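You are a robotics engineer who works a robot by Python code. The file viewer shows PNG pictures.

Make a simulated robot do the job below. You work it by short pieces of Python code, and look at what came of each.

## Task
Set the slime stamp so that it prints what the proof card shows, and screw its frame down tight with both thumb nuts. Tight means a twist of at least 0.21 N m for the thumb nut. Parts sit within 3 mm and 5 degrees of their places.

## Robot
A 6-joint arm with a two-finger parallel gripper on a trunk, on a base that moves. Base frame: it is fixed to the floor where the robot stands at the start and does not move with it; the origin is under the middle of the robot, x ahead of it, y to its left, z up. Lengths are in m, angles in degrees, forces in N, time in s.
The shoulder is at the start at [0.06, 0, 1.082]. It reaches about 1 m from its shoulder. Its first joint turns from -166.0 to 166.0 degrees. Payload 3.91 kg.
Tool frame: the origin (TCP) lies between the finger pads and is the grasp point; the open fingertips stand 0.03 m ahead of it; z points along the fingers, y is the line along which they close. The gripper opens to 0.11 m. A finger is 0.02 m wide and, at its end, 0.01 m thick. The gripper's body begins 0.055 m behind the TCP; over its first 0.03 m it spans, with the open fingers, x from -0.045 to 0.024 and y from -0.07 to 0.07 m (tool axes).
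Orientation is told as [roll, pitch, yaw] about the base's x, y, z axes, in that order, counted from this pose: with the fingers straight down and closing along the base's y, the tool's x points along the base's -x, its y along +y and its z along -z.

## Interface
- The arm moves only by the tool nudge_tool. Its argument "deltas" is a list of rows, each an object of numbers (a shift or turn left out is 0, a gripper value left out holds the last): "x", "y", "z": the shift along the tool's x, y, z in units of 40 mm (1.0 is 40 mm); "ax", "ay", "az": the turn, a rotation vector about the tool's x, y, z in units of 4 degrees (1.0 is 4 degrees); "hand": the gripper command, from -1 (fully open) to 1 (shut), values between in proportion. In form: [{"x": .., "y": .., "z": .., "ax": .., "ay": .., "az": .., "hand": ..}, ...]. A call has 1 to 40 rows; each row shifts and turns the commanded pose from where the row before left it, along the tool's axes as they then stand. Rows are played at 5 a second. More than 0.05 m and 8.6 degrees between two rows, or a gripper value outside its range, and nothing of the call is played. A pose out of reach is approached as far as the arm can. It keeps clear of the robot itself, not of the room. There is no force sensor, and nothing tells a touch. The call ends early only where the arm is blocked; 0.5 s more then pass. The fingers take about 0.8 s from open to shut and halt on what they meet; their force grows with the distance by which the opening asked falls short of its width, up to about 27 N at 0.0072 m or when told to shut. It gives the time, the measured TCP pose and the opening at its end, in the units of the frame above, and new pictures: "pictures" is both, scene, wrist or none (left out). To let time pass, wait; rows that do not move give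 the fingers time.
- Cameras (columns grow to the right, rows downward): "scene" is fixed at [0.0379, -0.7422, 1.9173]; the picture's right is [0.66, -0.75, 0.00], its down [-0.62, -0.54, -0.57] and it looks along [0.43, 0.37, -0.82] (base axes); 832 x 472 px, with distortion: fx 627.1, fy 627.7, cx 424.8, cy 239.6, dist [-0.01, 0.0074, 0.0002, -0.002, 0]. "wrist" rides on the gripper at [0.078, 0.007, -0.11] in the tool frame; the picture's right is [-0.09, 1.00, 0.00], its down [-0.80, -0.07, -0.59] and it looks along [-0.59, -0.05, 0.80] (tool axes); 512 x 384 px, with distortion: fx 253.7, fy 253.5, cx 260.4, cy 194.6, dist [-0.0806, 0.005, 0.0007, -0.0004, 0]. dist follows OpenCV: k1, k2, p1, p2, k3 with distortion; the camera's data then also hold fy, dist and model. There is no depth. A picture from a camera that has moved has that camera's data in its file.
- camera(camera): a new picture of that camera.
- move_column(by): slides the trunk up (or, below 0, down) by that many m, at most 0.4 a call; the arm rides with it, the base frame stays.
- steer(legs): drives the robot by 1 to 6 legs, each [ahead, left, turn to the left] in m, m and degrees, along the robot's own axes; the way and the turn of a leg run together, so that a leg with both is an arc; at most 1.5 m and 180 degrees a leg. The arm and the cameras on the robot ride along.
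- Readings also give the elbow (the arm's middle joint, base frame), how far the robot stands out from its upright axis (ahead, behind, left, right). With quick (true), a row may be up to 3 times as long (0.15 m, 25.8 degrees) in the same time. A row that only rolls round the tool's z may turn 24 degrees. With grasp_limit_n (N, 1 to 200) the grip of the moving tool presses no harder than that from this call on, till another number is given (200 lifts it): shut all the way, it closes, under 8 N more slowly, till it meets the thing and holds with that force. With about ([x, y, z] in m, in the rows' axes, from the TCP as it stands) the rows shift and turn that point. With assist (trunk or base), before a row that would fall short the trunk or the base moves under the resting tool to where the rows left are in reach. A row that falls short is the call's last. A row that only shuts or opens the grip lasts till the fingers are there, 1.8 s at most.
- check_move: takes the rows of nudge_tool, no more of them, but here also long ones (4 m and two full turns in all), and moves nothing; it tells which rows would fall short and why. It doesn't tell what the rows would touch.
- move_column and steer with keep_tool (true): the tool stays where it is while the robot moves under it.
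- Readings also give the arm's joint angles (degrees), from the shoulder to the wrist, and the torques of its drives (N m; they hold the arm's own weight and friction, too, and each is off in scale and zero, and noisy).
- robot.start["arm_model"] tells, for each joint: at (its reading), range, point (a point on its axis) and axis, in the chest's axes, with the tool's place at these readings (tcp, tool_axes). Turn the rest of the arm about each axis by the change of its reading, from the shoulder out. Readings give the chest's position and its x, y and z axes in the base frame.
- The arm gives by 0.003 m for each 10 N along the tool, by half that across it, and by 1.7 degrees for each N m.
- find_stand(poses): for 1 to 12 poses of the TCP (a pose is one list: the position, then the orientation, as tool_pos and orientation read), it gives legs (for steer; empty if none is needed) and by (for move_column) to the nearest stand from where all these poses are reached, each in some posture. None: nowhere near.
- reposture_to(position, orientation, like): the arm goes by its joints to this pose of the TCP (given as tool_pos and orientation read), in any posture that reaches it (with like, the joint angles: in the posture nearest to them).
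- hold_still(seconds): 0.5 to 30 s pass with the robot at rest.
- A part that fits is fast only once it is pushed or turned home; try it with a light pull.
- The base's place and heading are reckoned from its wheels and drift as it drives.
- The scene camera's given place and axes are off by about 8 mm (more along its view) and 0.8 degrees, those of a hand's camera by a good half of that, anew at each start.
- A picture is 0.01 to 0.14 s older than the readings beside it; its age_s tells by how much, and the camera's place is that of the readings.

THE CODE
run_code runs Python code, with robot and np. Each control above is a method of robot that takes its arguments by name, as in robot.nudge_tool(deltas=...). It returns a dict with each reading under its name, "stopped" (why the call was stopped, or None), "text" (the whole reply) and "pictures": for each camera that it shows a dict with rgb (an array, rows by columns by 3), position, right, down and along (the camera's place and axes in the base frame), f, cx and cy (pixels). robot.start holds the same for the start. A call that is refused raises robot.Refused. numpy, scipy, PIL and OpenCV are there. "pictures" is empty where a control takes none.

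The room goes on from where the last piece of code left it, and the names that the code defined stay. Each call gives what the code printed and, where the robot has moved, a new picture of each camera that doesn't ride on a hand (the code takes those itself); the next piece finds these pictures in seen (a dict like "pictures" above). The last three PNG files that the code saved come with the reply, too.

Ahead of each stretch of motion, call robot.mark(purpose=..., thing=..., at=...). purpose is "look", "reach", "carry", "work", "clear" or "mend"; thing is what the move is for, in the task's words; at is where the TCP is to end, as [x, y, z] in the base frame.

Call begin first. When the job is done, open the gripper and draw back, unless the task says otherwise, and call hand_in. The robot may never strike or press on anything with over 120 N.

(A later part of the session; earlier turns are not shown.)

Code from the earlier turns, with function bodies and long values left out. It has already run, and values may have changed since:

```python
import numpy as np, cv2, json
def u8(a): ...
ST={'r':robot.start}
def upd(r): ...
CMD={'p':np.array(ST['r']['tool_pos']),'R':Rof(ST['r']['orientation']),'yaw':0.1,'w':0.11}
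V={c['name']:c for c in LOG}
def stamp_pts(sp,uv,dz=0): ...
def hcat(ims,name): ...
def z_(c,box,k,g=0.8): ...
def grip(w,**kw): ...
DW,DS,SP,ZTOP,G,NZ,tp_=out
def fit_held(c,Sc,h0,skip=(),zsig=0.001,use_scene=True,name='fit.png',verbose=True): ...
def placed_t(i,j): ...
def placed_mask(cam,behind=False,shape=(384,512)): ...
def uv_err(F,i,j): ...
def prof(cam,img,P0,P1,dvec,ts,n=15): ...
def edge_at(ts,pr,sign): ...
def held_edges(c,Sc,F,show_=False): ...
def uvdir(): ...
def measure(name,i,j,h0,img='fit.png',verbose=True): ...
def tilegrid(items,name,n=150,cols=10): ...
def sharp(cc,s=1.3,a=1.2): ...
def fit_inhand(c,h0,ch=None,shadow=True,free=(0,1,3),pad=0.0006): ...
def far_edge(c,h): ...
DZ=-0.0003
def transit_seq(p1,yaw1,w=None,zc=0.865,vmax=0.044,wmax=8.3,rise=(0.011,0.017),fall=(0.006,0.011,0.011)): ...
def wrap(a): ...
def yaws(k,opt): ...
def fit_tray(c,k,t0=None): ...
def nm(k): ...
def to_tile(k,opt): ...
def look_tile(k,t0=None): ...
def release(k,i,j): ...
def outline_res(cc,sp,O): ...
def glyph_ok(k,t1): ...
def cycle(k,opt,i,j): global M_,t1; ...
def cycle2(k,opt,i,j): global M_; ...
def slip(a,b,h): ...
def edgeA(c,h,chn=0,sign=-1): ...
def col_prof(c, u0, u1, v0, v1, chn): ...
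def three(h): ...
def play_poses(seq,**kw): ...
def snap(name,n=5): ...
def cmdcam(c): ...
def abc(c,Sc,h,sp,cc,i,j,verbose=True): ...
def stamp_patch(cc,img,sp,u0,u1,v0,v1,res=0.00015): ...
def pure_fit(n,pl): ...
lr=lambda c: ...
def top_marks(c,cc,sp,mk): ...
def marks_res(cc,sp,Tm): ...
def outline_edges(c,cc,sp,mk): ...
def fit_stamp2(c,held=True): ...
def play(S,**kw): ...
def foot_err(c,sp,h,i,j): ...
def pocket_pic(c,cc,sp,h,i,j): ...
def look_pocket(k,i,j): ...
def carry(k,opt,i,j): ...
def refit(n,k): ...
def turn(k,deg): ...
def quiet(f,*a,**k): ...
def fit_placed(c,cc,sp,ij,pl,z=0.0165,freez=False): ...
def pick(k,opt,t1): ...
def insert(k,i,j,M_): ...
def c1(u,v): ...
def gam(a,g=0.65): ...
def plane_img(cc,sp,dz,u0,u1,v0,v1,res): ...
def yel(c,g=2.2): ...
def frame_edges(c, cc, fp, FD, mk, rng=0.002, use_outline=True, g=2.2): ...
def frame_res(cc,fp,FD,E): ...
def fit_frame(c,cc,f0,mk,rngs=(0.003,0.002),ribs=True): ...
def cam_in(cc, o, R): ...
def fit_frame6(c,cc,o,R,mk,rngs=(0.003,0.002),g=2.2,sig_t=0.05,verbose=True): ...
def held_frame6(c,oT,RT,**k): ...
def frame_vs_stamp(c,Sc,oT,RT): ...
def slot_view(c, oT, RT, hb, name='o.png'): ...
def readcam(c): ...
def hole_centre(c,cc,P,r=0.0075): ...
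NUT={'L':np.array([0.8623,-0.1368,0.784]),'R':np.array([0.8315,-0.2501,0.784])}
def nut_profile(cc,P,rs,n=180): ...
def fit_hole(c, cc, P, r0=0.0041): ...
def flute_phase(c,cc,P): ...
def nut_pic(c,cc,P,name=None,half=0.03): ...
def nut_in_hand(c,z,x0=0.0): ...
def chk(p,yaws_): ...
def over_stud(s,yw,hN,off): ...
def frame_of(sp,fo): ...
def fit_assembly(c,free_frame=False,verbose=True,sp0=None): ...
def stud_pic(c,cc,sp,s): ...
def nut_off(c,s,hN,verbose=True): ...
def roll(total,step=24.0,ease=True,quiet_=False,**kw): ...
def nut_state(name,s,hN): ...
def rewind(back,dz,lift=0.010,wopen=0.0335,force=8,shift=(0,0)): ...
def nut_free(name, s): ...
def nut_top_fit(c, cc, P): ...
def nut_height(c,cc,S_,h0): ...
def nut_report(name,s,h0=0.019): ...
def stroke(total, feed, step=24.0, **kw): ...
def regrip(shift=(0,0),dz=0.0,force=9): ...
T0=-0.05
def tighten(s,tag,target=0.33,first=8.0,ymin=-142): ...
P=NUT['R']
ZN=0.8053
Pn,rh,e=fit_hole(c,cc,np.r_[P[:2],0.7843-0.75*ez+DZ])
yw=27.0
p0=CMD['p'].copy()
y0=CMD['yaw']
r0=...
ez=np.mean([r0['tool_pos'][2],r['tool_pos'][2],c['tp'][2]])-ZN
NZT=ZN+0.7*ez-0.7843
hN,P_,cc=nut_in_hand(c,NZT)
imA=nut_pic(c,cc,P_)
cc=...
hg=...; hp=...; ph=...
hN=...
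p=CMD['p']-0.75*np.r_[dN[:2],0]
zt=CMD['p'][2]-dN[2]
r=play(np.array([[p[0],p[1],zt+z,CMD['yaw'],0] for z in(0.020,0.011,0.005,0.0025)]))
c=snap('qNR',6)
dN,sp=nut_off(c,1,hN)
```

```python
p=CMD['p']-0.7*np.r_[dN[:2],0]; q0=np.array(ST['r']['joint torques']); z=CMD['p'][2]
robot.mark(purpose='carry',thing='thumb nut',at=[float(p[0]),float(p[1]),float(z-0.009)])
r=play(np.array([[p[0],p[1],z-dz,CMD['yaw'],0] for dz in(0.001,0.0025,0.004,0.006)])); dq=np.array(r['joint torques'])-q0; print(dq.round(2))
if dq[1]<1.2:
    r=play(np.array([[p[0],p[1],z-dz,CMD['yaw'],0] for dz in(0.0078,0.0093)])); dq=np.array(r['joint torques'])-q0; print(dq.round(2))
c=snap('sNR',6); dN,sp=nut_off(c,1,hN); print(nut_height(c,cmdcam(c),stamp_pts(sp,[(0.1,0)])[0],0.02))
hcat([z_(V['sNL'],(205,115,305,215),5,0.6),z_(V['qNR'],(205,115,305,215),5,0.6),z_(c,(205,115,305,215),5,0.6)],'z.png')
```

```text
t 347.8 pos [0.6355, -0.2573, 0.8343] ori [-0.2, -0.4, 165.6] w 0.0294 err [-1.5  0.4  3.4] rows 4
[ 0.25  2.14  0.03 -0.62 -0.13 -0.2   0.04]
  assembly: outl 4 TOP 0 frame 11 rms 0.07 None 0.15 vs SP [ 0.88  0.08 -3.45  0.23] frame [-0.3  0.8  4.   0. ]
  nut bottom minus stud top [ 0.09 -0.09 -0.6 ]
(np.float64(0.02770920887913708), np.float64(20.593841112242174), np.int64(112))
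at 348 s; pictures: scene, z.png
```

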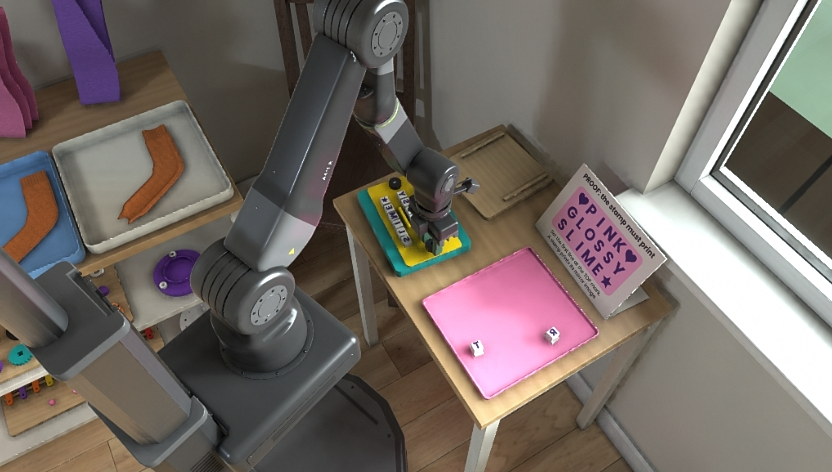

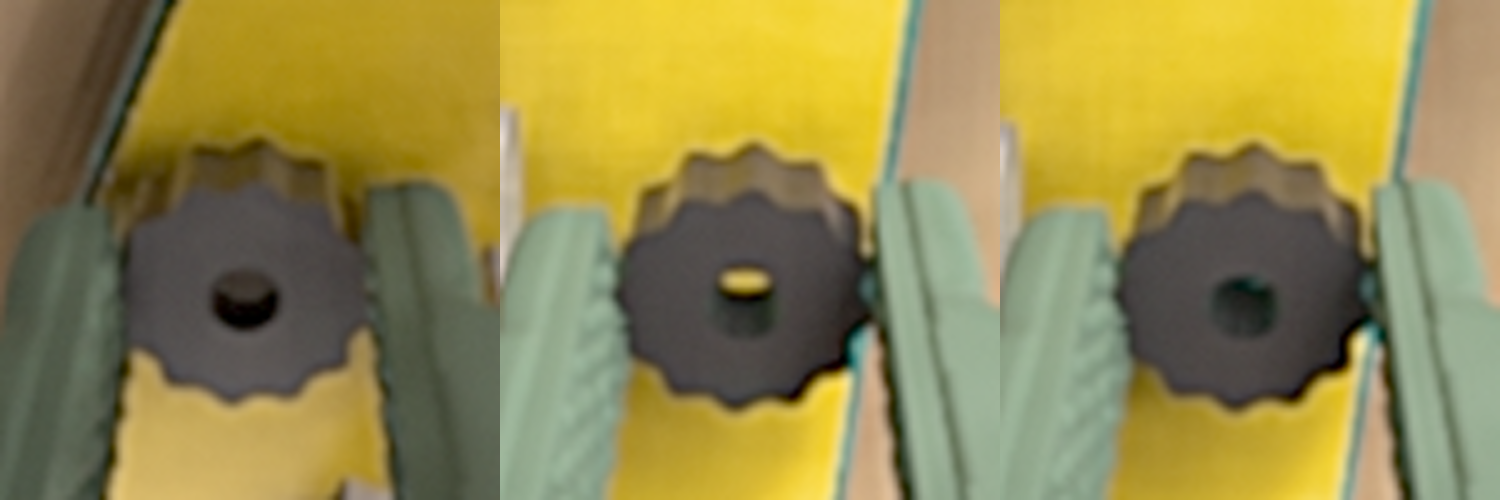

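```python
robot.mark(purpose='mend',thing='thumb nut',at=[float(CMD['p'][0]-0.0006),float(CMD['p'][1]+0.0004),float(CMD['p'][2]-0.003)])
p=CMD['p']+[-0.0006,0.0004,0]; z=CMD['p'][2]
r=play(np.array([[p[0],p[1],z+dz,CMD['yaw'],0] for dz in(0.0022,0.0012,0.0)])); dq=np.array(r['joint torques'])-q0; print(dq.round(2))
c=snap('sNR2',6); dN,sp=nut_off(c,1,hN)
hcat([z_(V['sNR'],(205,115,305,215),5,0.6),z_(c,(205,115,305,215),5,0.6)],'z.png')
```

```text
t 348.8 pos [0.6352, -0.259, 0.831] ori [-0.1, -0.4, 165.6] w 0.0294 err [-1.2 -1.7  0.1] rows 3
[ 0.01  0.71  0.06 -0.43 -0.05 -0.17 -0.02]
  assembly: outl 4 TOP 0 frame 10 rms 0.04 None 0.1 vs SP [ 0.75  0.35 -1.47  0.25] frame [-0.3  0.8  4.   0. ]
  nut bottom minus stud top [-0.41  0.05 -2.58]
at 349 s; pictures: scene, z.png
```

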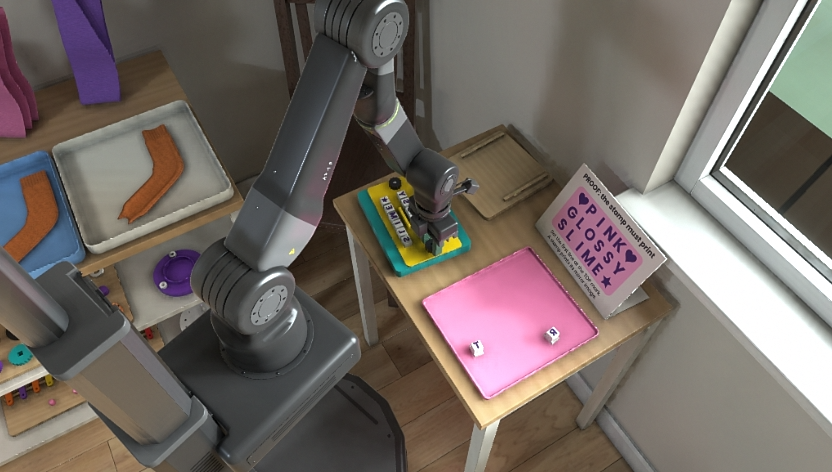

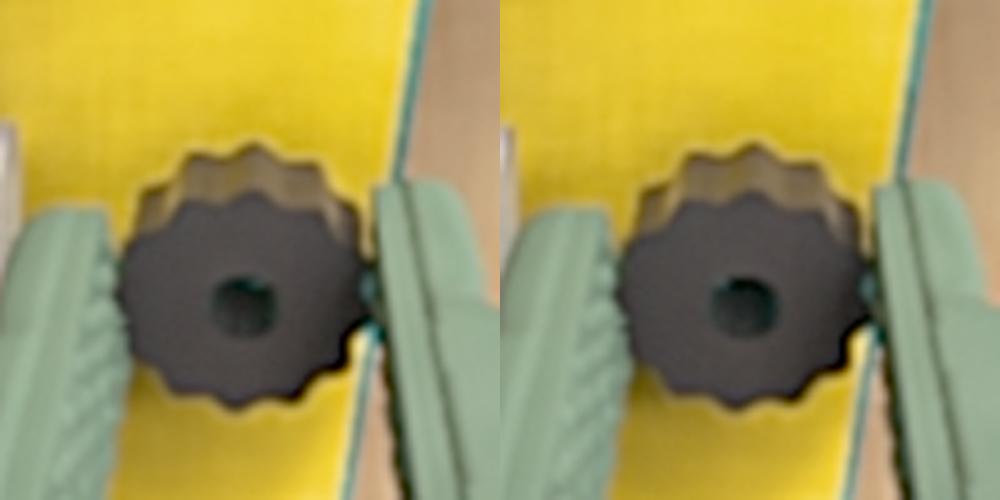

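```python
robot.mark(purpose='carry',thing='thumb nut',at=[float(p[0]),float(p[1]),float(CMD['p'][2]-0.0045)])
z=CMD['p'][2]; r=play(np.array([[p[0],p[1],z-dz,CMD['yaw'],0] for dz in(0.0015,0.003,0.0042)])); dq=np.array(r['joint torques'])-q0; print(dq.round(2))
c=snap('sNR3',6); dN,sp=nut_off(c,1,hN); print(nut_height(c,cmdcam(c),stamp_pts(sp,[(0.1,0)])[0],0.02))
hcat([z_(V['sNL'],(205,115,305,215),5,0.6),z_(c,(205,115,305,215),5,0.6)],'z.png')
```

```text
t 349.6 pos [0.6355, -0.2583, 0.8277] ori [-0.2, -0.4, 165.6] w 0.0294 err [-0.9 -1.   1. ] rows 3
[ 0.33 -0.73  0.08 -0.73 -0.19 -0.26  0.06]
  assembly: outl 4 TOP 0 frame 10 rms 0.13 None 0.12 vs SP [ 0.9  -0.02 -1.26  0.31] frame [-0.3  0.8  4.   0. ]
  nut bottom minus stud top [-0.66  0.46 -6.98]
(np.float64(0.022449737113212298), np.float64(21.649240873355506), np.int64(112))
at 350 s; pictures: scene, z.png
```

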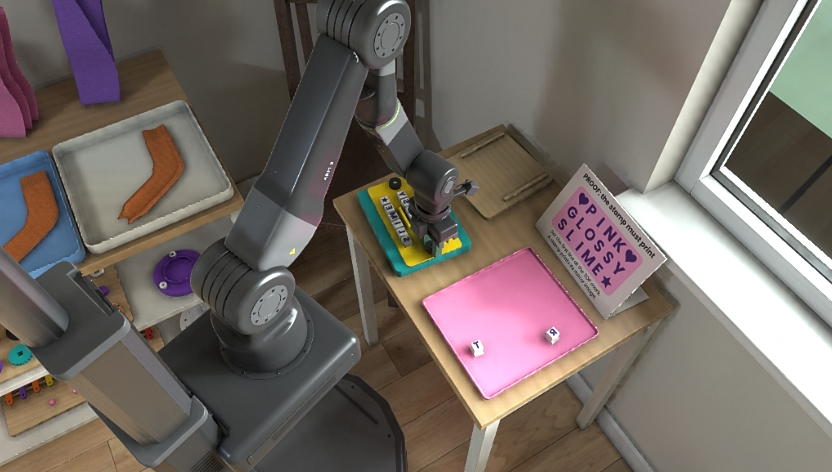

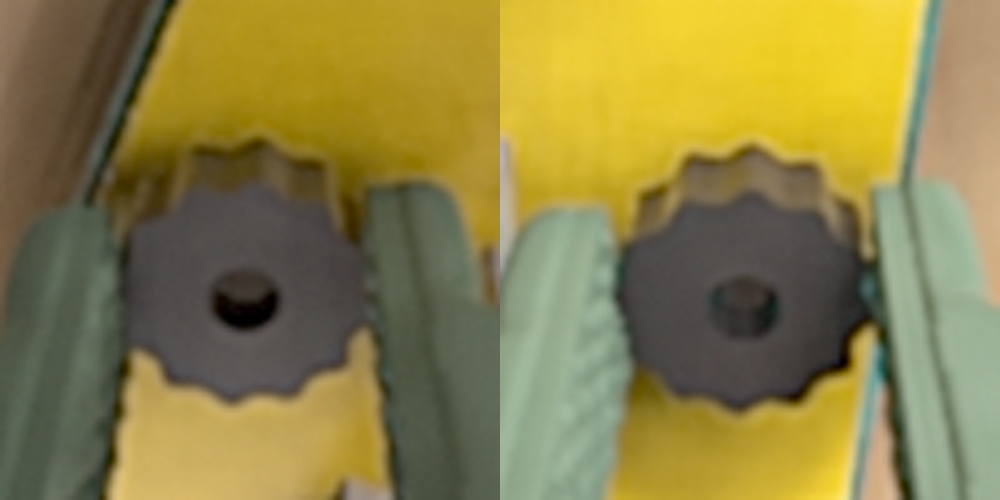

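```python
robot.mark(purpose='work',thing='thumb nut',at=[float(a) for a in CMD['p']])
c0,h,o_=nut_report('m0',1,0.021)
r=stroke(330,0.0009,grasp_limit_n=10); c1_,h,o_=nut_report('m1',1,0.020); print(r['joint angles'])
hcat([z_(c0,(205,115,305,215),5,0.6),z_(c1_,(205,115,305,215),5,0.6)],'z.png')
```

```text
m0: nut top 22.50 mm, hollows vs hand 5.6 (112), axis off [-0.32  0.32] TCP above stamp 40.85 stamp [ 0.9  -0.02 -1.26  0.31]
t 353.2 yaw cmd -164.0 lag -0.3 err [-1.4 -0.9  0.7] w 0.0297 tq [1.18, -20.75, 0.34, -1.15, -0.81, -0.17, -0.04]
  m1: nut top 20.62 mm, hollows vs hand 6.8 (116), axis off [-0.4 -0.1] TCP above stamp 38.91 stamp [ 1.75  0.06 -0.22 -0.17]
[-1.2, 52.0, 0.0, 107.2, 0.7, 20.6, 164.8]
at 353 s; pictures: scene, z.png
```

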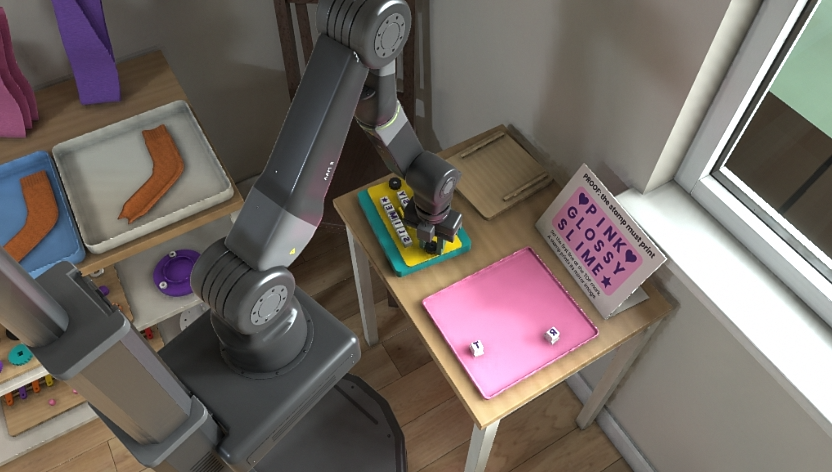

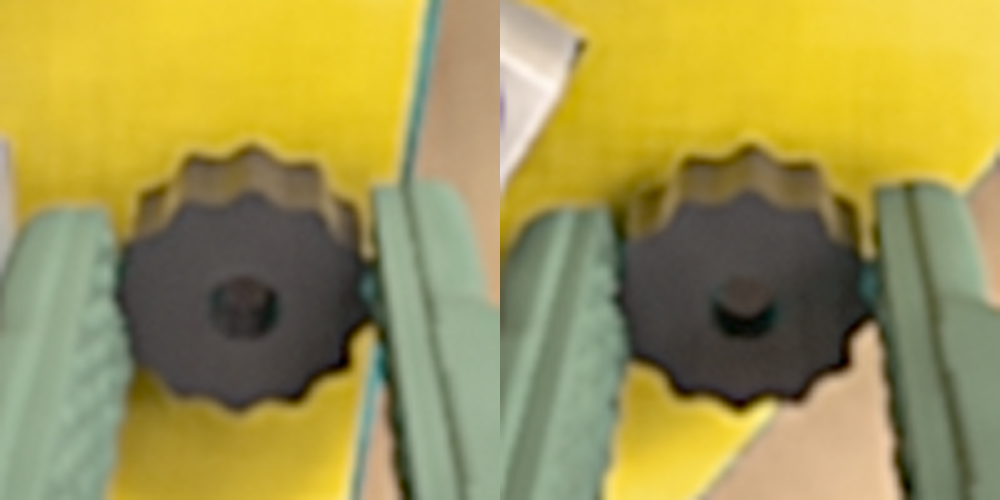

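```python
ims=[]
for n in(2,3):
    r=rewind(330,0.0002,wopen=0.033,force=10); r=regrip(force=10); ca,h,o_=nut_report('m%da'%n,1,0.0195)
    r=stroke(330,0.0009); cb,h,o_=nut_report('m%db'%n,1,0.019); ims+=[z_(ca,(215,125,295,205),5,0.6),z_(cb,(215,125,295,205),5,0.6)]
    if r['joint torques'][6]-T0>0.09 or h<0.018: break
hcat(ims,'z.png')
```

```text
t 357.4 yaw cmd 166.0 err [-1.3 -0.7  0.7] w 0.0329 tq [-0.12, -20.73, 0.29, -1.11, -0.44, -0.22, 0.01] j7 -164.0
grip t 358.9 w 0.0296 tq [0.15, -19.06, 0.25, 0.56, -0.29, 0.34, -0.09]
  m2a: nut top 20.98 mm, hollows vs hand 6.6 (117), axis off [0.4  0.07] TCP above stamp 39.75 stamp [ 0.67  0.02 -1.26  0.  ]
t 362.7 yaw cmd -164.0 lag -0.1 err [-0.8 -0.7  1. ] w 0.0296 tq [0.2, -20.53, 0.31, 0.13, -0.48, 0.28, 0.0]
  m2b: nut top 19.58 mm, hollows vs hand 6.4 (116), axis off [0.08 0.12] TCP above stamp 38.23 stamp [ 1.17 -0.11 -0.64 -0.11]
t 366.9 yaw cmd 166.0 err [-2.5  0.3 -0.6] w 0.0324 tq [0.53, -20.14, 0.18, -1.04, -0.45, -0.22, -0.01] j7 -163.9
grip t 369.0 w 0.0279 tq [0.21, -21.02, 0.17, -3.24, -0.64, -0.73, -0.11]
  m3a: nut top 20.39 mm, hollows vs hand 4.0 (103), axis off [-0.72  0.37] TCP above stamp 38.43 stamp [ 1.3  -0.06 -1.04  0.31]
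t 372.5 yaw cmd -164.0 lag -0.5 err [-1.2 -1.4  1. ] w 0.0279 tq [-0.06, -20.89, 0.24, -2.78, -0.59, -0.44, -0.05]
  m3b: nut top 18.43 mm, hollows vs hand 7.8 (103), axis off [-0.8  -0.27] TCP above stamp 36.77 stamp [ 1.72  0.42 -0.28  0.1 ]
at 372 s; pictures: scene, z.png
```

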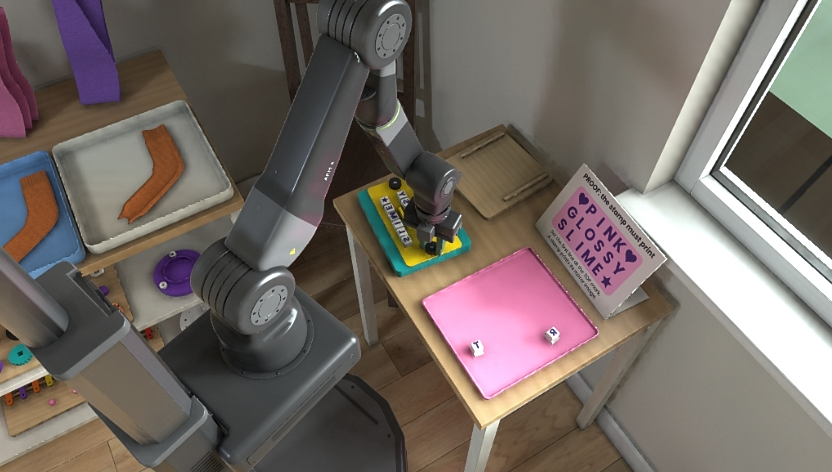

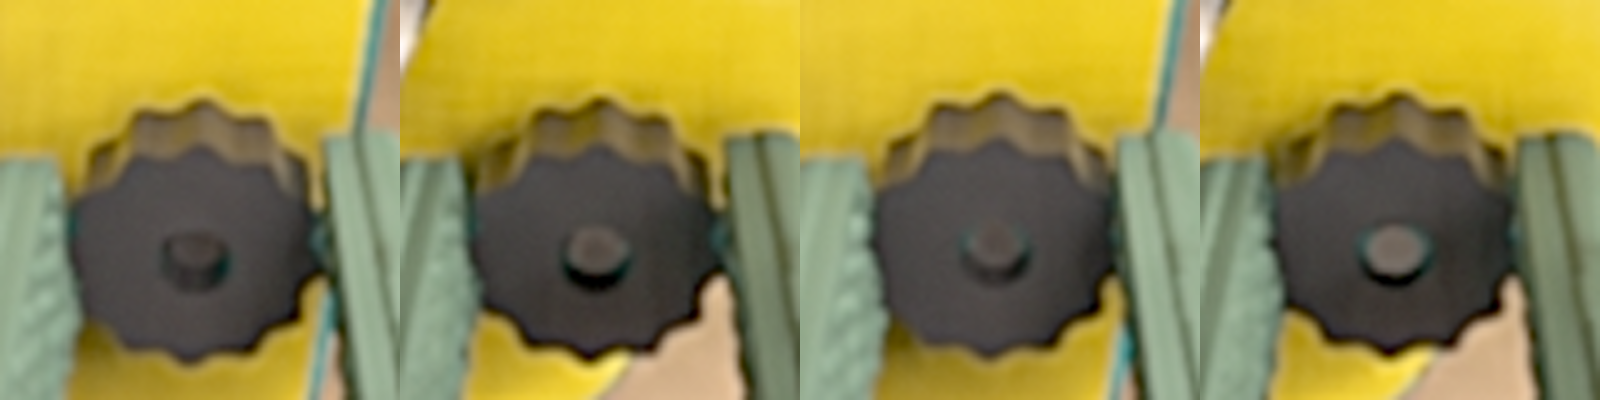

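```python
import inspect
robot.mark(purpose='work',thing='thumb nut',at=[float(v) for v in CMD['p']-[0,0,0.0011]])
rewind(330,0.0002,wopen=0.033,force=10)
regrip(force=10)
c,h,o=nut_report('r4a',1,0.019)
```

```text
t 377.1 yaw cmd 166.0 err [-1.3 -1.3  0.9] w 0.0328 tq [0.04, -20.44, 0.27, -1.11, -0.45, -0.22, -0.02] j7 -165.0
grip t 378.6 w 0.0296 tq [0.24, -20.49, 0.27, 0.32, -0.36, 0.31, -0.05]
  r4a: nut top 19.51 mm, hollows vs hand 6.1 (117), axis off [0.26 0.14] TCP above stamp 37.67 stamp [ 0.62  0.03 -1.38  0.12]
at 379 s; pictures: scene
```

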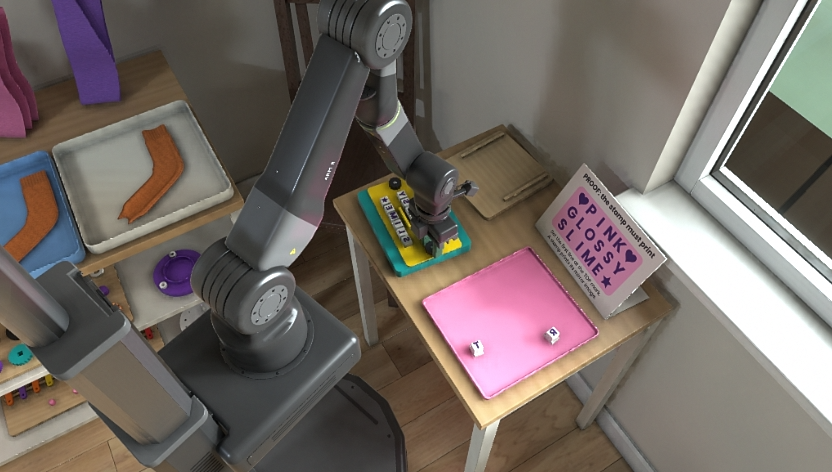

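```python
stroke(330,0.0009)
c,h,o=nut_report('r4b',1,0.018)
```

```text
t 382.5 yaw cmd -164.0 lag -0.5 err [-2.1 -0.8  0.6] w 0.0287 tq [0.37, -21.59, 0.18, -2.78, -0.43, -0.59, -0.32]
  r4b: nut top 17.27 mm, hollows vs hand 16.4 (108), axis off [-0.95 -0.25] TCP above stamp 36.0 stamp [ 1.8   0.44 -0.62  0.14]
at 383 s; pictures: scene
```

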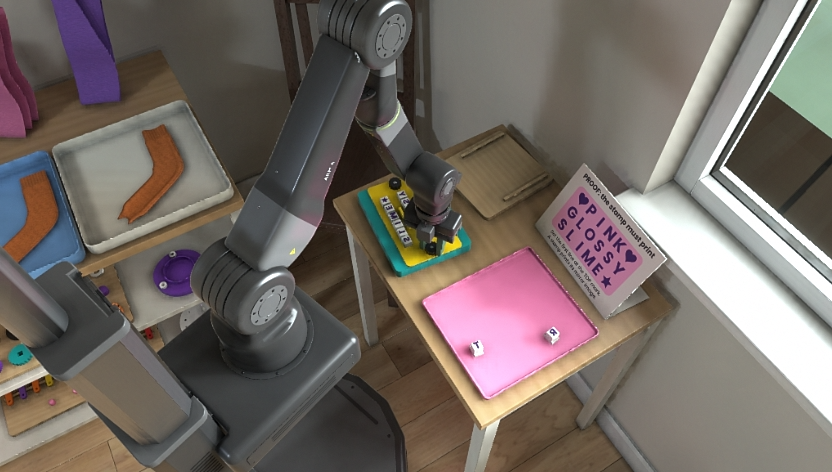

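```python
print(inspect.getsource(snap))
rr=[robot.camera(camera='wrist') for i in range(3)]
for r in rr: print({k:r[k] for k in r if k not in('pictures','text')})
print([k for k in V if k.startswith('r')][-12:])
from PIL import Image
ims=[u8(gam(V[k]['rgb'])) if False else None for k in []]
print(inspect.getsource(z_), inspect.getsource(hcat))
```

```text
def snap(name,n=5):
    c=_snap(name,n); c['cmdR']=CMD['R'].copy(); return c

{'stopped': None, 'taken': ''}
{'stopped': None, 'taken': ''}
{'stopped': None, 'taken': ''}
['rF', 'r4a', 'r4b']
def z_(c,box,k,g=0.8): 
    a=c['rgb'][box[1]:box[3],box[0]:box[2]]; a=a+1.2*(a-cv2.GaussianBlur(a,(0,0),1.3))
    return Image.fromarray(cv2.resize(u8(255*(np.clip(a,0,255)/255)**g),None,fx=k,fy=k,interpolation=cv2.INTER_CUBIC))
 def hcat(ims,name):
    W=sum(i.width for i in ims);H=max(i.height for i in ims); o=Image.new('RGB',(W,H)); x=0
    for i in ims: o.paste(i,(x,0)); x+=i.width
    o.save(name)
at 383 s; pictures: none, as the robot has not moved
```

```python
print(list(V.keys())[-25:])
ks=[k for k in list(V.keys())[-4:]]
hcat([Image.fromarray(u8(255*(np.clip(V[k]['rgb'],0,255)/255)**0.7)) for k in ks[-3:]],'a.png')
hcat([z_(V[k],(170,120,370,320),3,0.6) for k in ks[-3:]],'b.png')
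print(ST['r']['text'])
```

```text
['n10', 'n11_0', 'n11_1', 'n11_2', 'n11_3', 'n12_0', 'n12_1', 'n12_2', 'n13', 'n14', 'hNR', 'gNR', 'pNR', 'qNR', 'sNR', 'sNR2', 'sNR3', 'm0', 'm1', 'm2a', 'm2b', 'm3a', 'm3b', 'r4a', 'r4b']
time: 382.5
tool_pos: [0.6343, -0.2581, 0.8231]
orientation: [0.0, -0.1, -164.5]
width: 0.0287
joint angles: [-1.3, 52.5, 0.0, 107.1, 0.0, 20.4, 165.9]
joint torques: [0.37, -21.59, 0.18, -2.78, -0.43, -0.59, -0.32]
elbow: [0.5537, -0.1958, 1.3852]
joints allow a turn about the tool's z of: [0.0, -340.0]
trunk travel left (down, up): [-0.497, 0.043]
robot x, y, heading: [0.1836, -0.2031, -0.1]
stands out: [0.553, 0.28, 0.28, 0.28]
chest position: [0.1837, -0.204, 1.0824]
chest axes: [[1.0, 0.0017, -0.001], [-0.0017, 1.0, 0.0], [0.001, 0.0, 1.0]]
at 383 s; pictures: a.png, b.png
```

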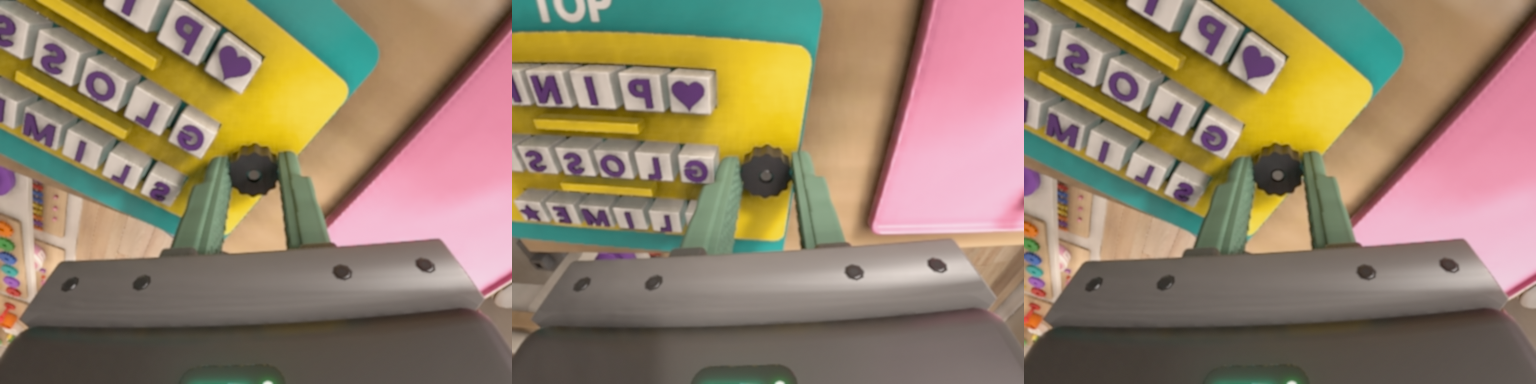

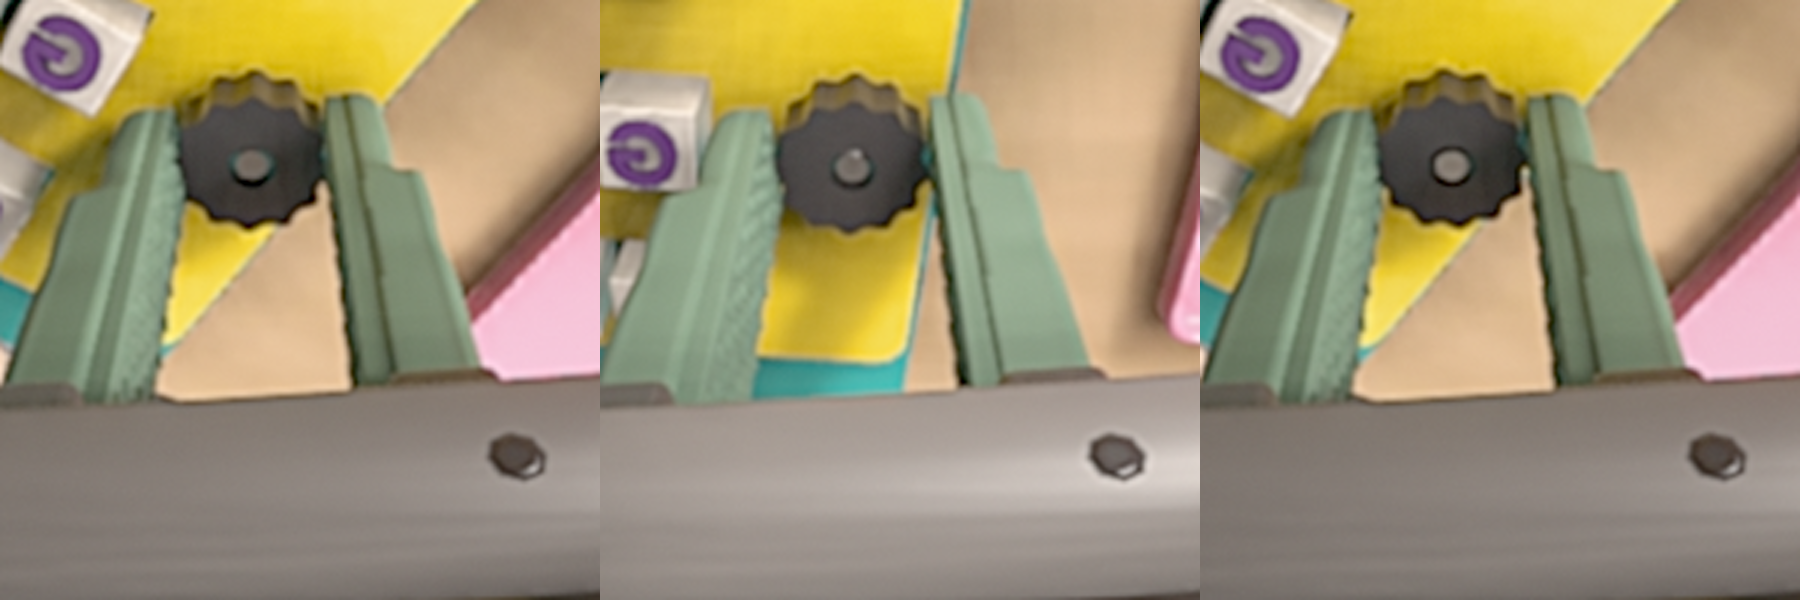

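```python
for k,yw in [('m1',None),('m2a',166),('m2b',-164),('m3a',166),('m3b',-164),('r4a',166),('r4b',-164)]:
    c=V[k]; sp,fo,cc=fit_assembly(c,verbose=False); S_=stamp_pts(sp,[(0.1,0)])[0]; h,ph,n=nut_height(c,cc,S_,0.019)
    R=c['cmdR']; yaw=np.degrees(np.arctan2(-R[1,0],-R[0,0]))
    print(k,'h %.2f'%(h*1000),'hollows',round((ph-yaw)%30,1),n,'yaw',round(yaw,1),'stamp',((sp-SP)*[1000,1000,1000,57.3]).round(2),'frame',np.round(fo,4))
```

```text
m1 h 20.58 hollows 6.9 116 yaw -164.0 stamp [ 1.75  0.06 -0.22 -0.17] frame [-0.0003  0.0008  0.004   0.    ]
m2a h 20.95 hollows 6.6 117 yaw 166.0 stamp [ 0.67  0.02 -1.26  0.  ] frame [-0.0003  0.0008  0.004   0.    ]
m2b h 19.58 hollows 6.4 116 yaw -164.0 stamp [ 1.17 -0.11 -0.64 -0.11] frame [-0.0003  0.0008  0.004   0.    ]
m3a h 20.38 hollows 4.0 103 yaw 166.0 stamp [ 1.3  -0.06 -1.04  0.31] frame [-0.0003  0.0008  0.004   0.    ]
m3b h 18.43 hollows 7.8 103 yaw -164.0 stamp [ 1.72  0.42 -0.28  0.1 ] frame [-0.0003  0.0008  0.004   0.    ]
r4a h 19.51 hollows 6.1 117 yaw 166.0 stamp [ 0.62  0.03 -1.38  0.12] frame [-0.0003  0.0008  0.004   0.    ]
r4b h 17.31 hollows 16.3 108 yaw -164.0 stamp [ 1.8   0.44 -0.62  0.14] frame [-0.0003  0.0008  0.004   0.    ]
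at 383 s; pictures: none, as the robot has not moved
```

```python
robot.mark(purpose='work',thing='thumb nut',at=[float(v) for v in CMD['p']])
rewind(100,0.0,wopen=0.033,force=14)
regrip(force=200)
c,h,o=nut_report('r5a',1,0.017)
```

```text
t 385.4 yaw cmd -64.0 err [-1.8 -0.3  0.4] w 0.0329 tq [0.14, -20.7, 0.25, -1.16, -0.46, -0.14, 0.0] j7 66.6
grip t 386.4 w 0.0289 tq [0.32, -20.15, 0.23, -0.74, -0.45, -0.01, -0.05]
  r5a: nut top 17.10 mm, hollows vs hand 5.8 (108), axis off [ 0.28 -1.05] TCP above stamp 36.69 stamp [ 0.1   1.44 -1.3   0.43]
at 386 s; pictures: scene
```

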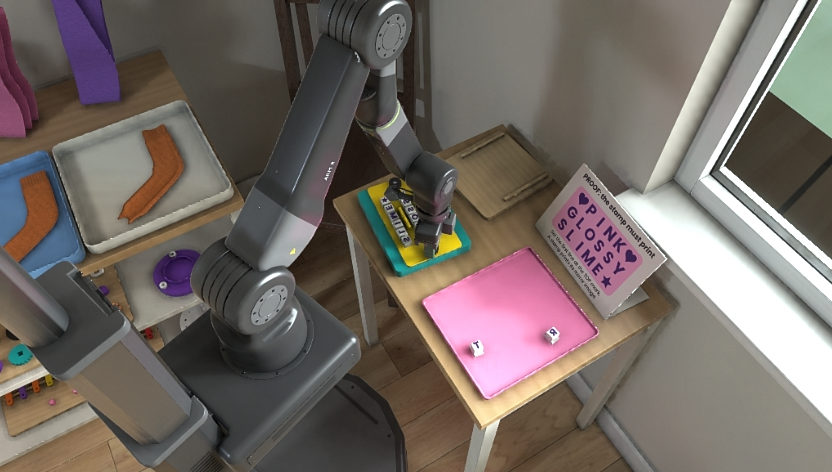

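```python
r=roll(-8,step=8,ease=False,grasp_limit_n=200)
print('net',r['joint torques'][6]-T0)
c,h,o=nut_report('r5b',1,0.017)
```

```text
t 387.2 yaw cmd -72.0 lag -0.5 err [-0.5 -1.5  0.9] w 0.0289 tq [-1.05, -19.74, 0.18, -1.39, -0.29, -0.19, 0.01]
net 0.060000000000000005
  r5b: nut top 17.10 mm, hollows vs hand 6.1 (107), axis off [ 0.14 -1.07] TCP above stamp 36.63 stamp [ 0.43  1.38 -1.25  0.32]
at 387 s; pictures: scene
```

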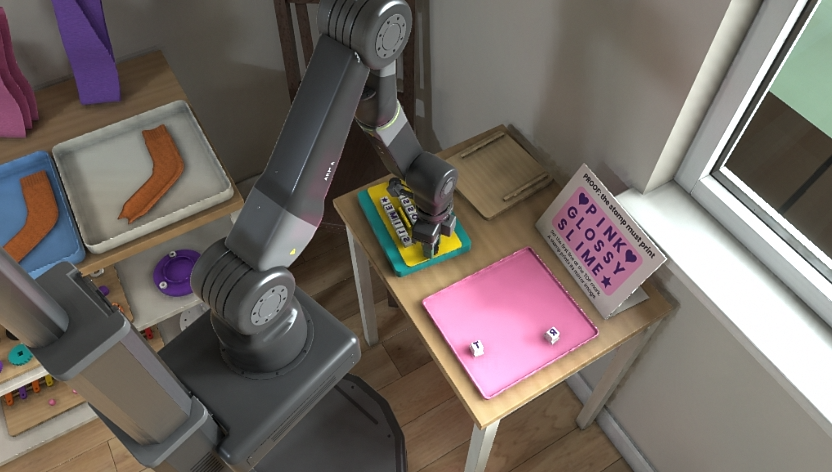

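```python
hist=[]
stp=14
for n in range(8):
    stp=min(stp,CMD['yaw']+166)
    if stp<1: print('end of range'); break
    r=roll(-stp,step=16,ease=False,grasp_limit_n=200); tq=r['joint torques'][6]-T0; hist.append((CMD['yaw'],round(tq,2)))
    c,h,o=nut_report('r5c%d'%n,1,0.017)
    if tq>0.13: break
    stp=16
print(hist)
```

```text
t 387.8 yaw cmd -86.0 lag -0.2 err [-0.7 -1.5  0.9] w 0.0289 tq [-1.02, -19.92, 0.17, -1.48, -0.33, -0.22, -0.01]
  r5c0: nut top 15.31 mm, hollows vs hand 8.0 (111), axis off [0.47 0.35] TCP above stamp 36.64 stamp [ 0.63 -0.28 -1.26 -0.02]
t 388.4 yaw cmd -102.0 lag -0.2 err [-1.  -1.5  0.8] w 0.0289 tq [-1.02, -20.39, 0.23, -1.75, -0.37, -0.3, -0.11]
  r5c1: nut top 17.84 mm, hollows vs hand 5.5 (106), axis off [-0.66 -1.47] TCP above stamp 36.6 stamp [ 1.61  1.61 -1.21  0.08]
t 388.9 yaw cmd -118.0 lag -0.3 err [-2.  -1.5  0.9] w 0.0289 tq [-1.19, -20.72, 0.3, -1.55, -0.46, -0.42, -0.02]
  r5c2: nut top 15.12 mm, hollows vs hand 5.0 (109), axis off [-0.1  0.6] TCP above stamp 36.56 stamp [ 0.8  -0.35 -1.17  0.24]
t 389.5 yaw cmd -134.0 lag -0.2 err [-2.2 -1.4  0.8] w 0.0289 tq [-1.04, -20.89, 0.28, -1.66, -0.45, -0.44, 0.03]
  r5c3: nut top 17.07 mm, hollows vs hand 5.7 (107), axis off [-0.97 -0.53] TCP above stamp 36.54 stamp [ 1.66  0.78 -1.15  0.24]
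t 390.1 yaw cmd -150.0 lag -0.3 err [-2.3 -1.2  0.8] w 0.0289 tq [-0.56, -21.71, 0.3, -4.07, -0.58, -1.02, -0.03]
  r5c4: nut top 17.16 mm, hollows vs hand 6.3 (107), axis off [-1.14 -0.42] TCP above stamp 36.45 stamp [ 2.11  0.55 -1.06  0.06]
t 390.8 yaw cmd -166.0 lag -0.6 err [-2.3 -1.   0.7] w 0.0289 tq [-0.02, -21.13, 0.28, -3.17, -0.71, -0.73, -0.02]
  r5c5: nut top 16.90 mm, hollows vs hand 8.0 (108), axis off [-1.3  -0.46] TCP above stamp 35.87 stamp [ 2.05  0.69 -0.48  0.2 ]
end of range
[(np.float64(-86.0), 0.04), (np.float64(-102.0), -0.06), (np.float64(-118.0), 0.03), (np.float64(-134.0), 0.08), (np.float64(-150.0), 0.02), (np.float64(-166.0), 0.03)]
at 391 s; pictures: scene
```

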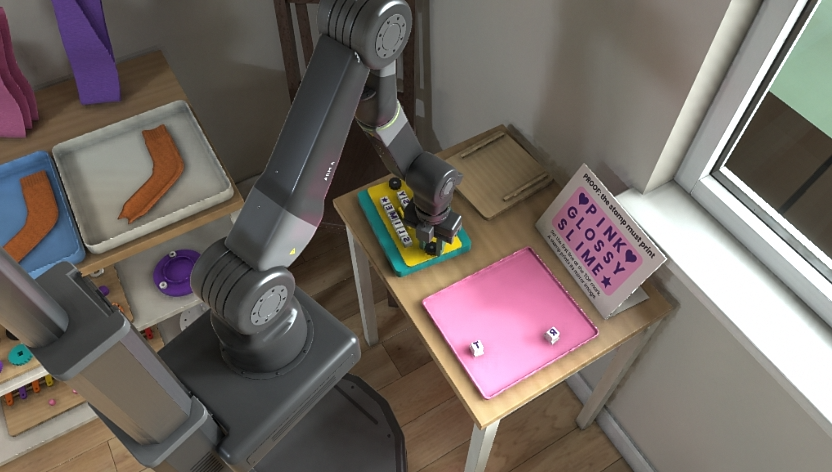

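```python
robot.mark(purpose='work',thing='thumb nut',at=[float(v) for v in CMD['p']-[0,0,0.0003]])
rewind(330,0.0003,wopen=0.033,force=14)
regrip(force=14)
c,h,o=nut_report('r6a',1,0.017)
r=roll(-110,step=22); print('net',r['joint torques'][6]-T0)
c,h,o=nut_report('r6b',1,0.017)
```

```text
t 394.9 yaw cmd 164.0 err [-0.9 -0.7  0.4] w 0.0331 tq [0.4, -20.74, 0.31, -1.48, -0.42, -0.23, -0.01] j7 -162.5
grip t 396.3 w 0.0291 tq [-0.04, -20.27, 0.2, -2.5, -0.56, -0.69, -0.08]
  r6a: nut top 17.98 mm, hollows vs hand 9.7 (108), axis off [-0.88  0.56] TCP above stamp 36.35 stamp [ 0.9  -0.   -1.27  0.66]
t 398.2 yaw cmd 54.0 lag -0.7 err [-0.8  0.4  0.2] w 0.0275 tq [1.04, -19.3, 0.37, -1.37, -0.65, -0.16, -0.15]
net -0.09999999999999999
  r6b: nut top 18.87 mm, hollows vs hand 22.8 (102), axis off [1.05 1.78] TCP above stamp 36.24 stamp [-1.   -1.23 -1.15  0.64]
at 398 s; pictures: scene
```

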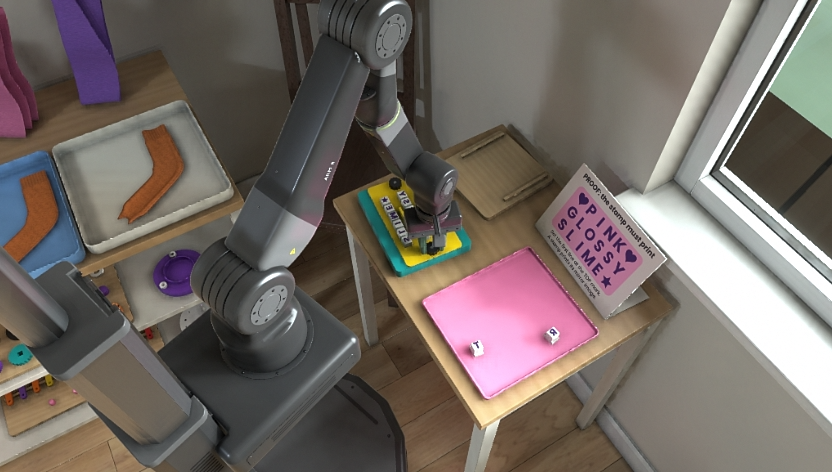

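```python
ks=['r5c5','r6a','r6b']
hcat([Image.fromarray(u8(255*(np.clip(V[k]['rgb'],0,255)/255)**0.7)) for k in ks],'a.png')
hcat([z_(V[k],(195,125,315,245),5,0.6) for k in ks],'b.png')
ks=['n11_0','n12_2','n13']
hcat([z_(V[k],(195,125,315,245),5,0.6) for k in ks],'c.png')
```

```text
at 398 s; pictures: a.png, b.png, c.png
```

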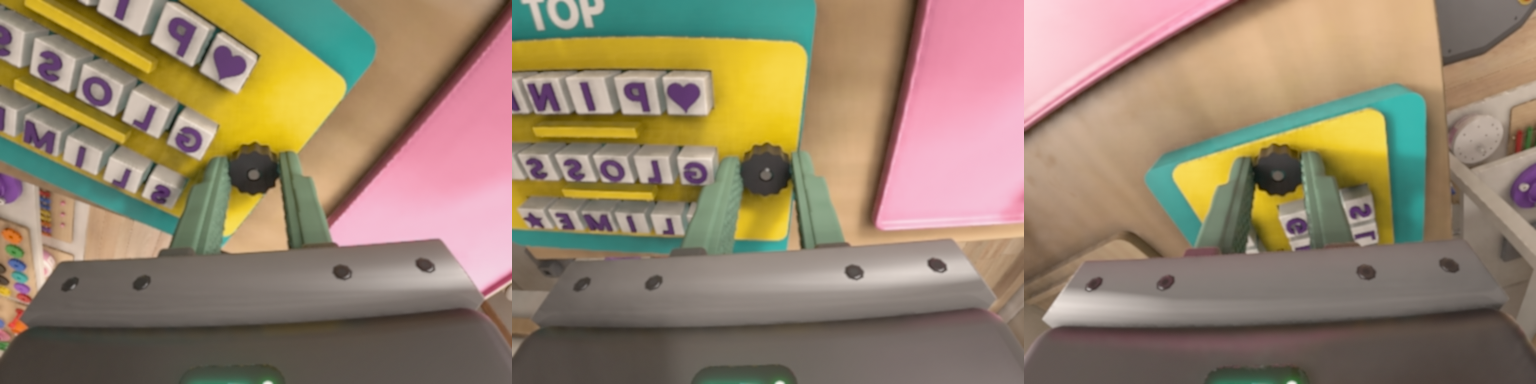

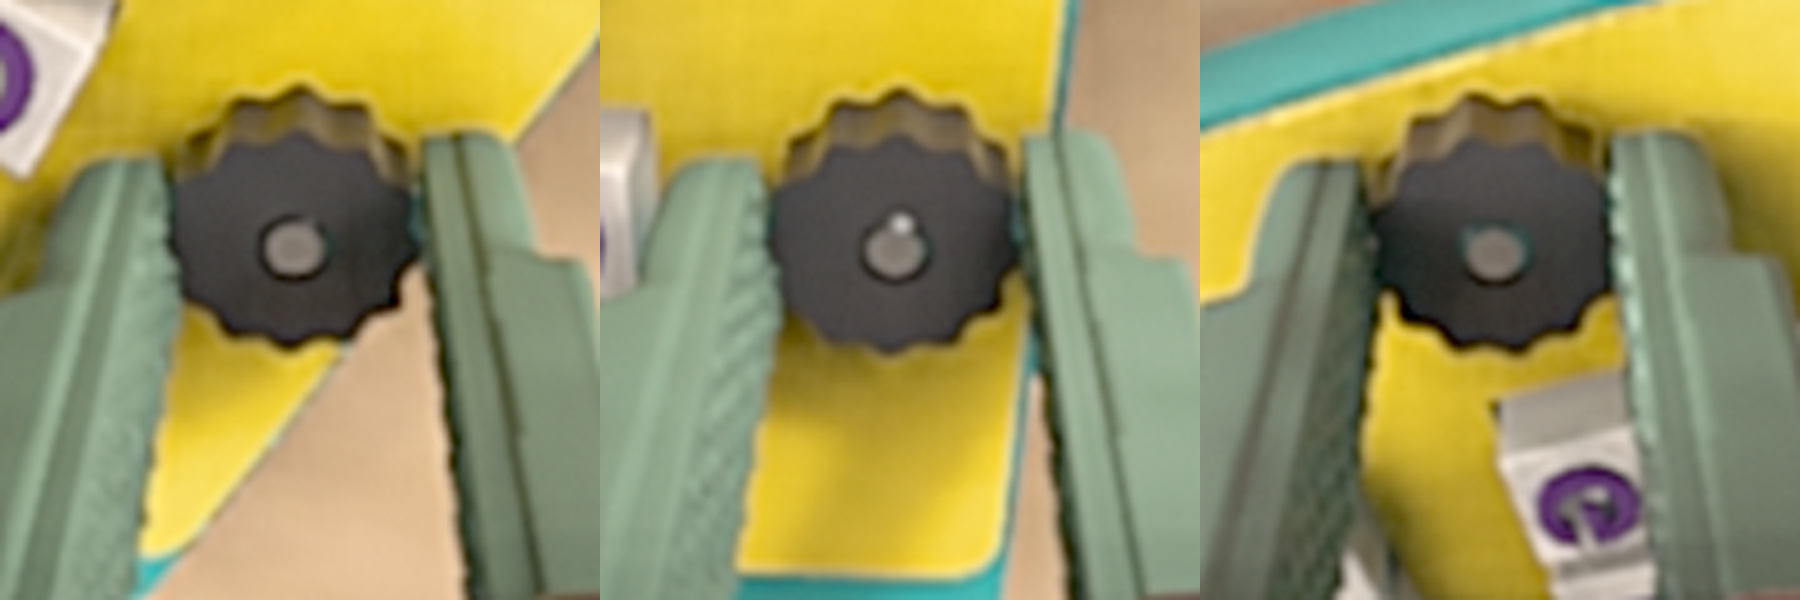

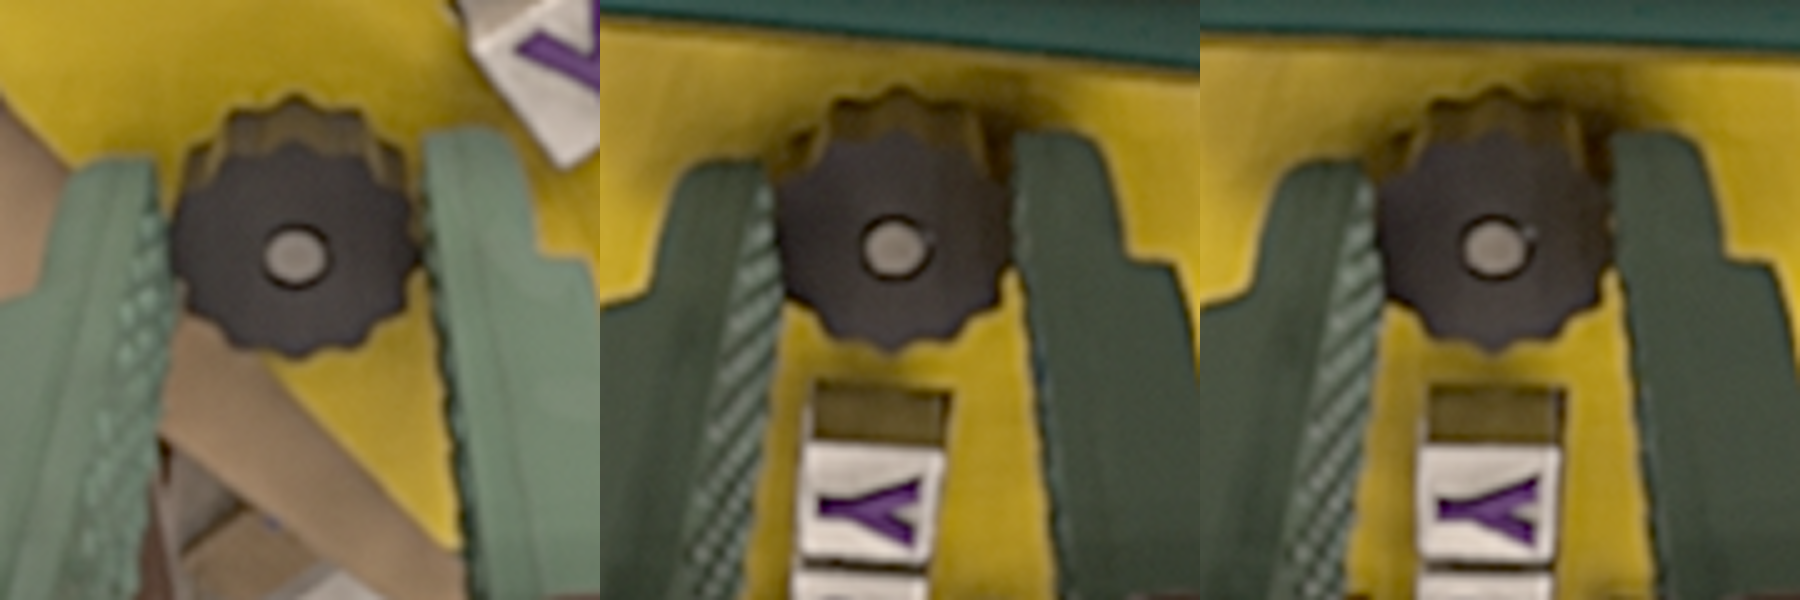

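```python
hist=[]
stp=10
for n in range(12):
    stp=min(stp,CMD['yaw']+164)
    if stp<1: print('end of range'); break
    r=roll(-stp,step=22,ease=False,grasp_limit_n=200); tq=r['joint torques'][6]-T0; hist.append((float(CMD['yaw']),round(tq,2)))
    c,h,o=nut_report('r6c%d'%n,1,0.017)
    if tq>0.11: break
    stp=22
print(hist)
```

```text
t 398.8 yaw cmd 44.0 lag 0.3 err [-1.2 -2.2 -0.1] w 0.0275 tq [0.99, -19.78, 0.33, -2.84, -0.27, -0.58, 0.31]
  r6c0: nut top 18.31 mm, hollows vs hand 26.1 (103), axis off [0.55 1.29] TCP above stamp 36.12 stamp [ 1.13 -1.48 -1.03 -0.38]
[(44.0, 0.36)]
at 399 s; pictures: scene
```

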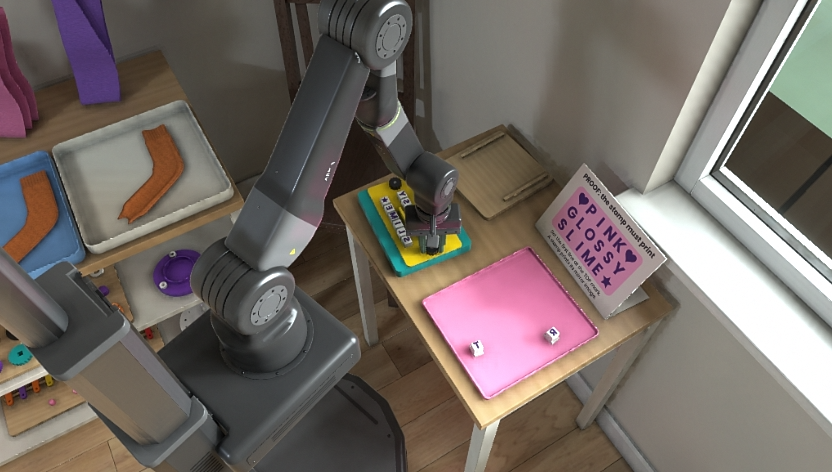

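```python
r=roll(-3,step=8,ease=False,grasp_limit_n=200); print('net',r['joint torques'][6]-T0)
c,h,o=nut_report('r6d',1,0.017)
ks=['r6b','r6c0','r6d']
hcat([Image.fromarray(u8(255*(np.clip(V[k]['rgb'],0,255)/255)**0.7)) for k in ks],'a.png')
hcat([z_(V[k],(195,125,315,245),5,0.6) for k in ks],'b.png')
```

```text
t 399.4 yaw cmd 41.0 lag 0.3 err [-1.2 -2.1 -0.1] w 0.0275 tq [0.42, -21.28, 0.27, -2.45, -0.24, -0.65, 0.41]
net 0.45999999999999996
  r6d: nut top 17.78 mm, hollows vs hand 27.8 (104), axis off [0.49 1.48] TCP above stamp 35.59 stamp [ 1.07 -1.62 -0.5  -0.31]
at 399 s; pictures: scene, a.png, b.png
```

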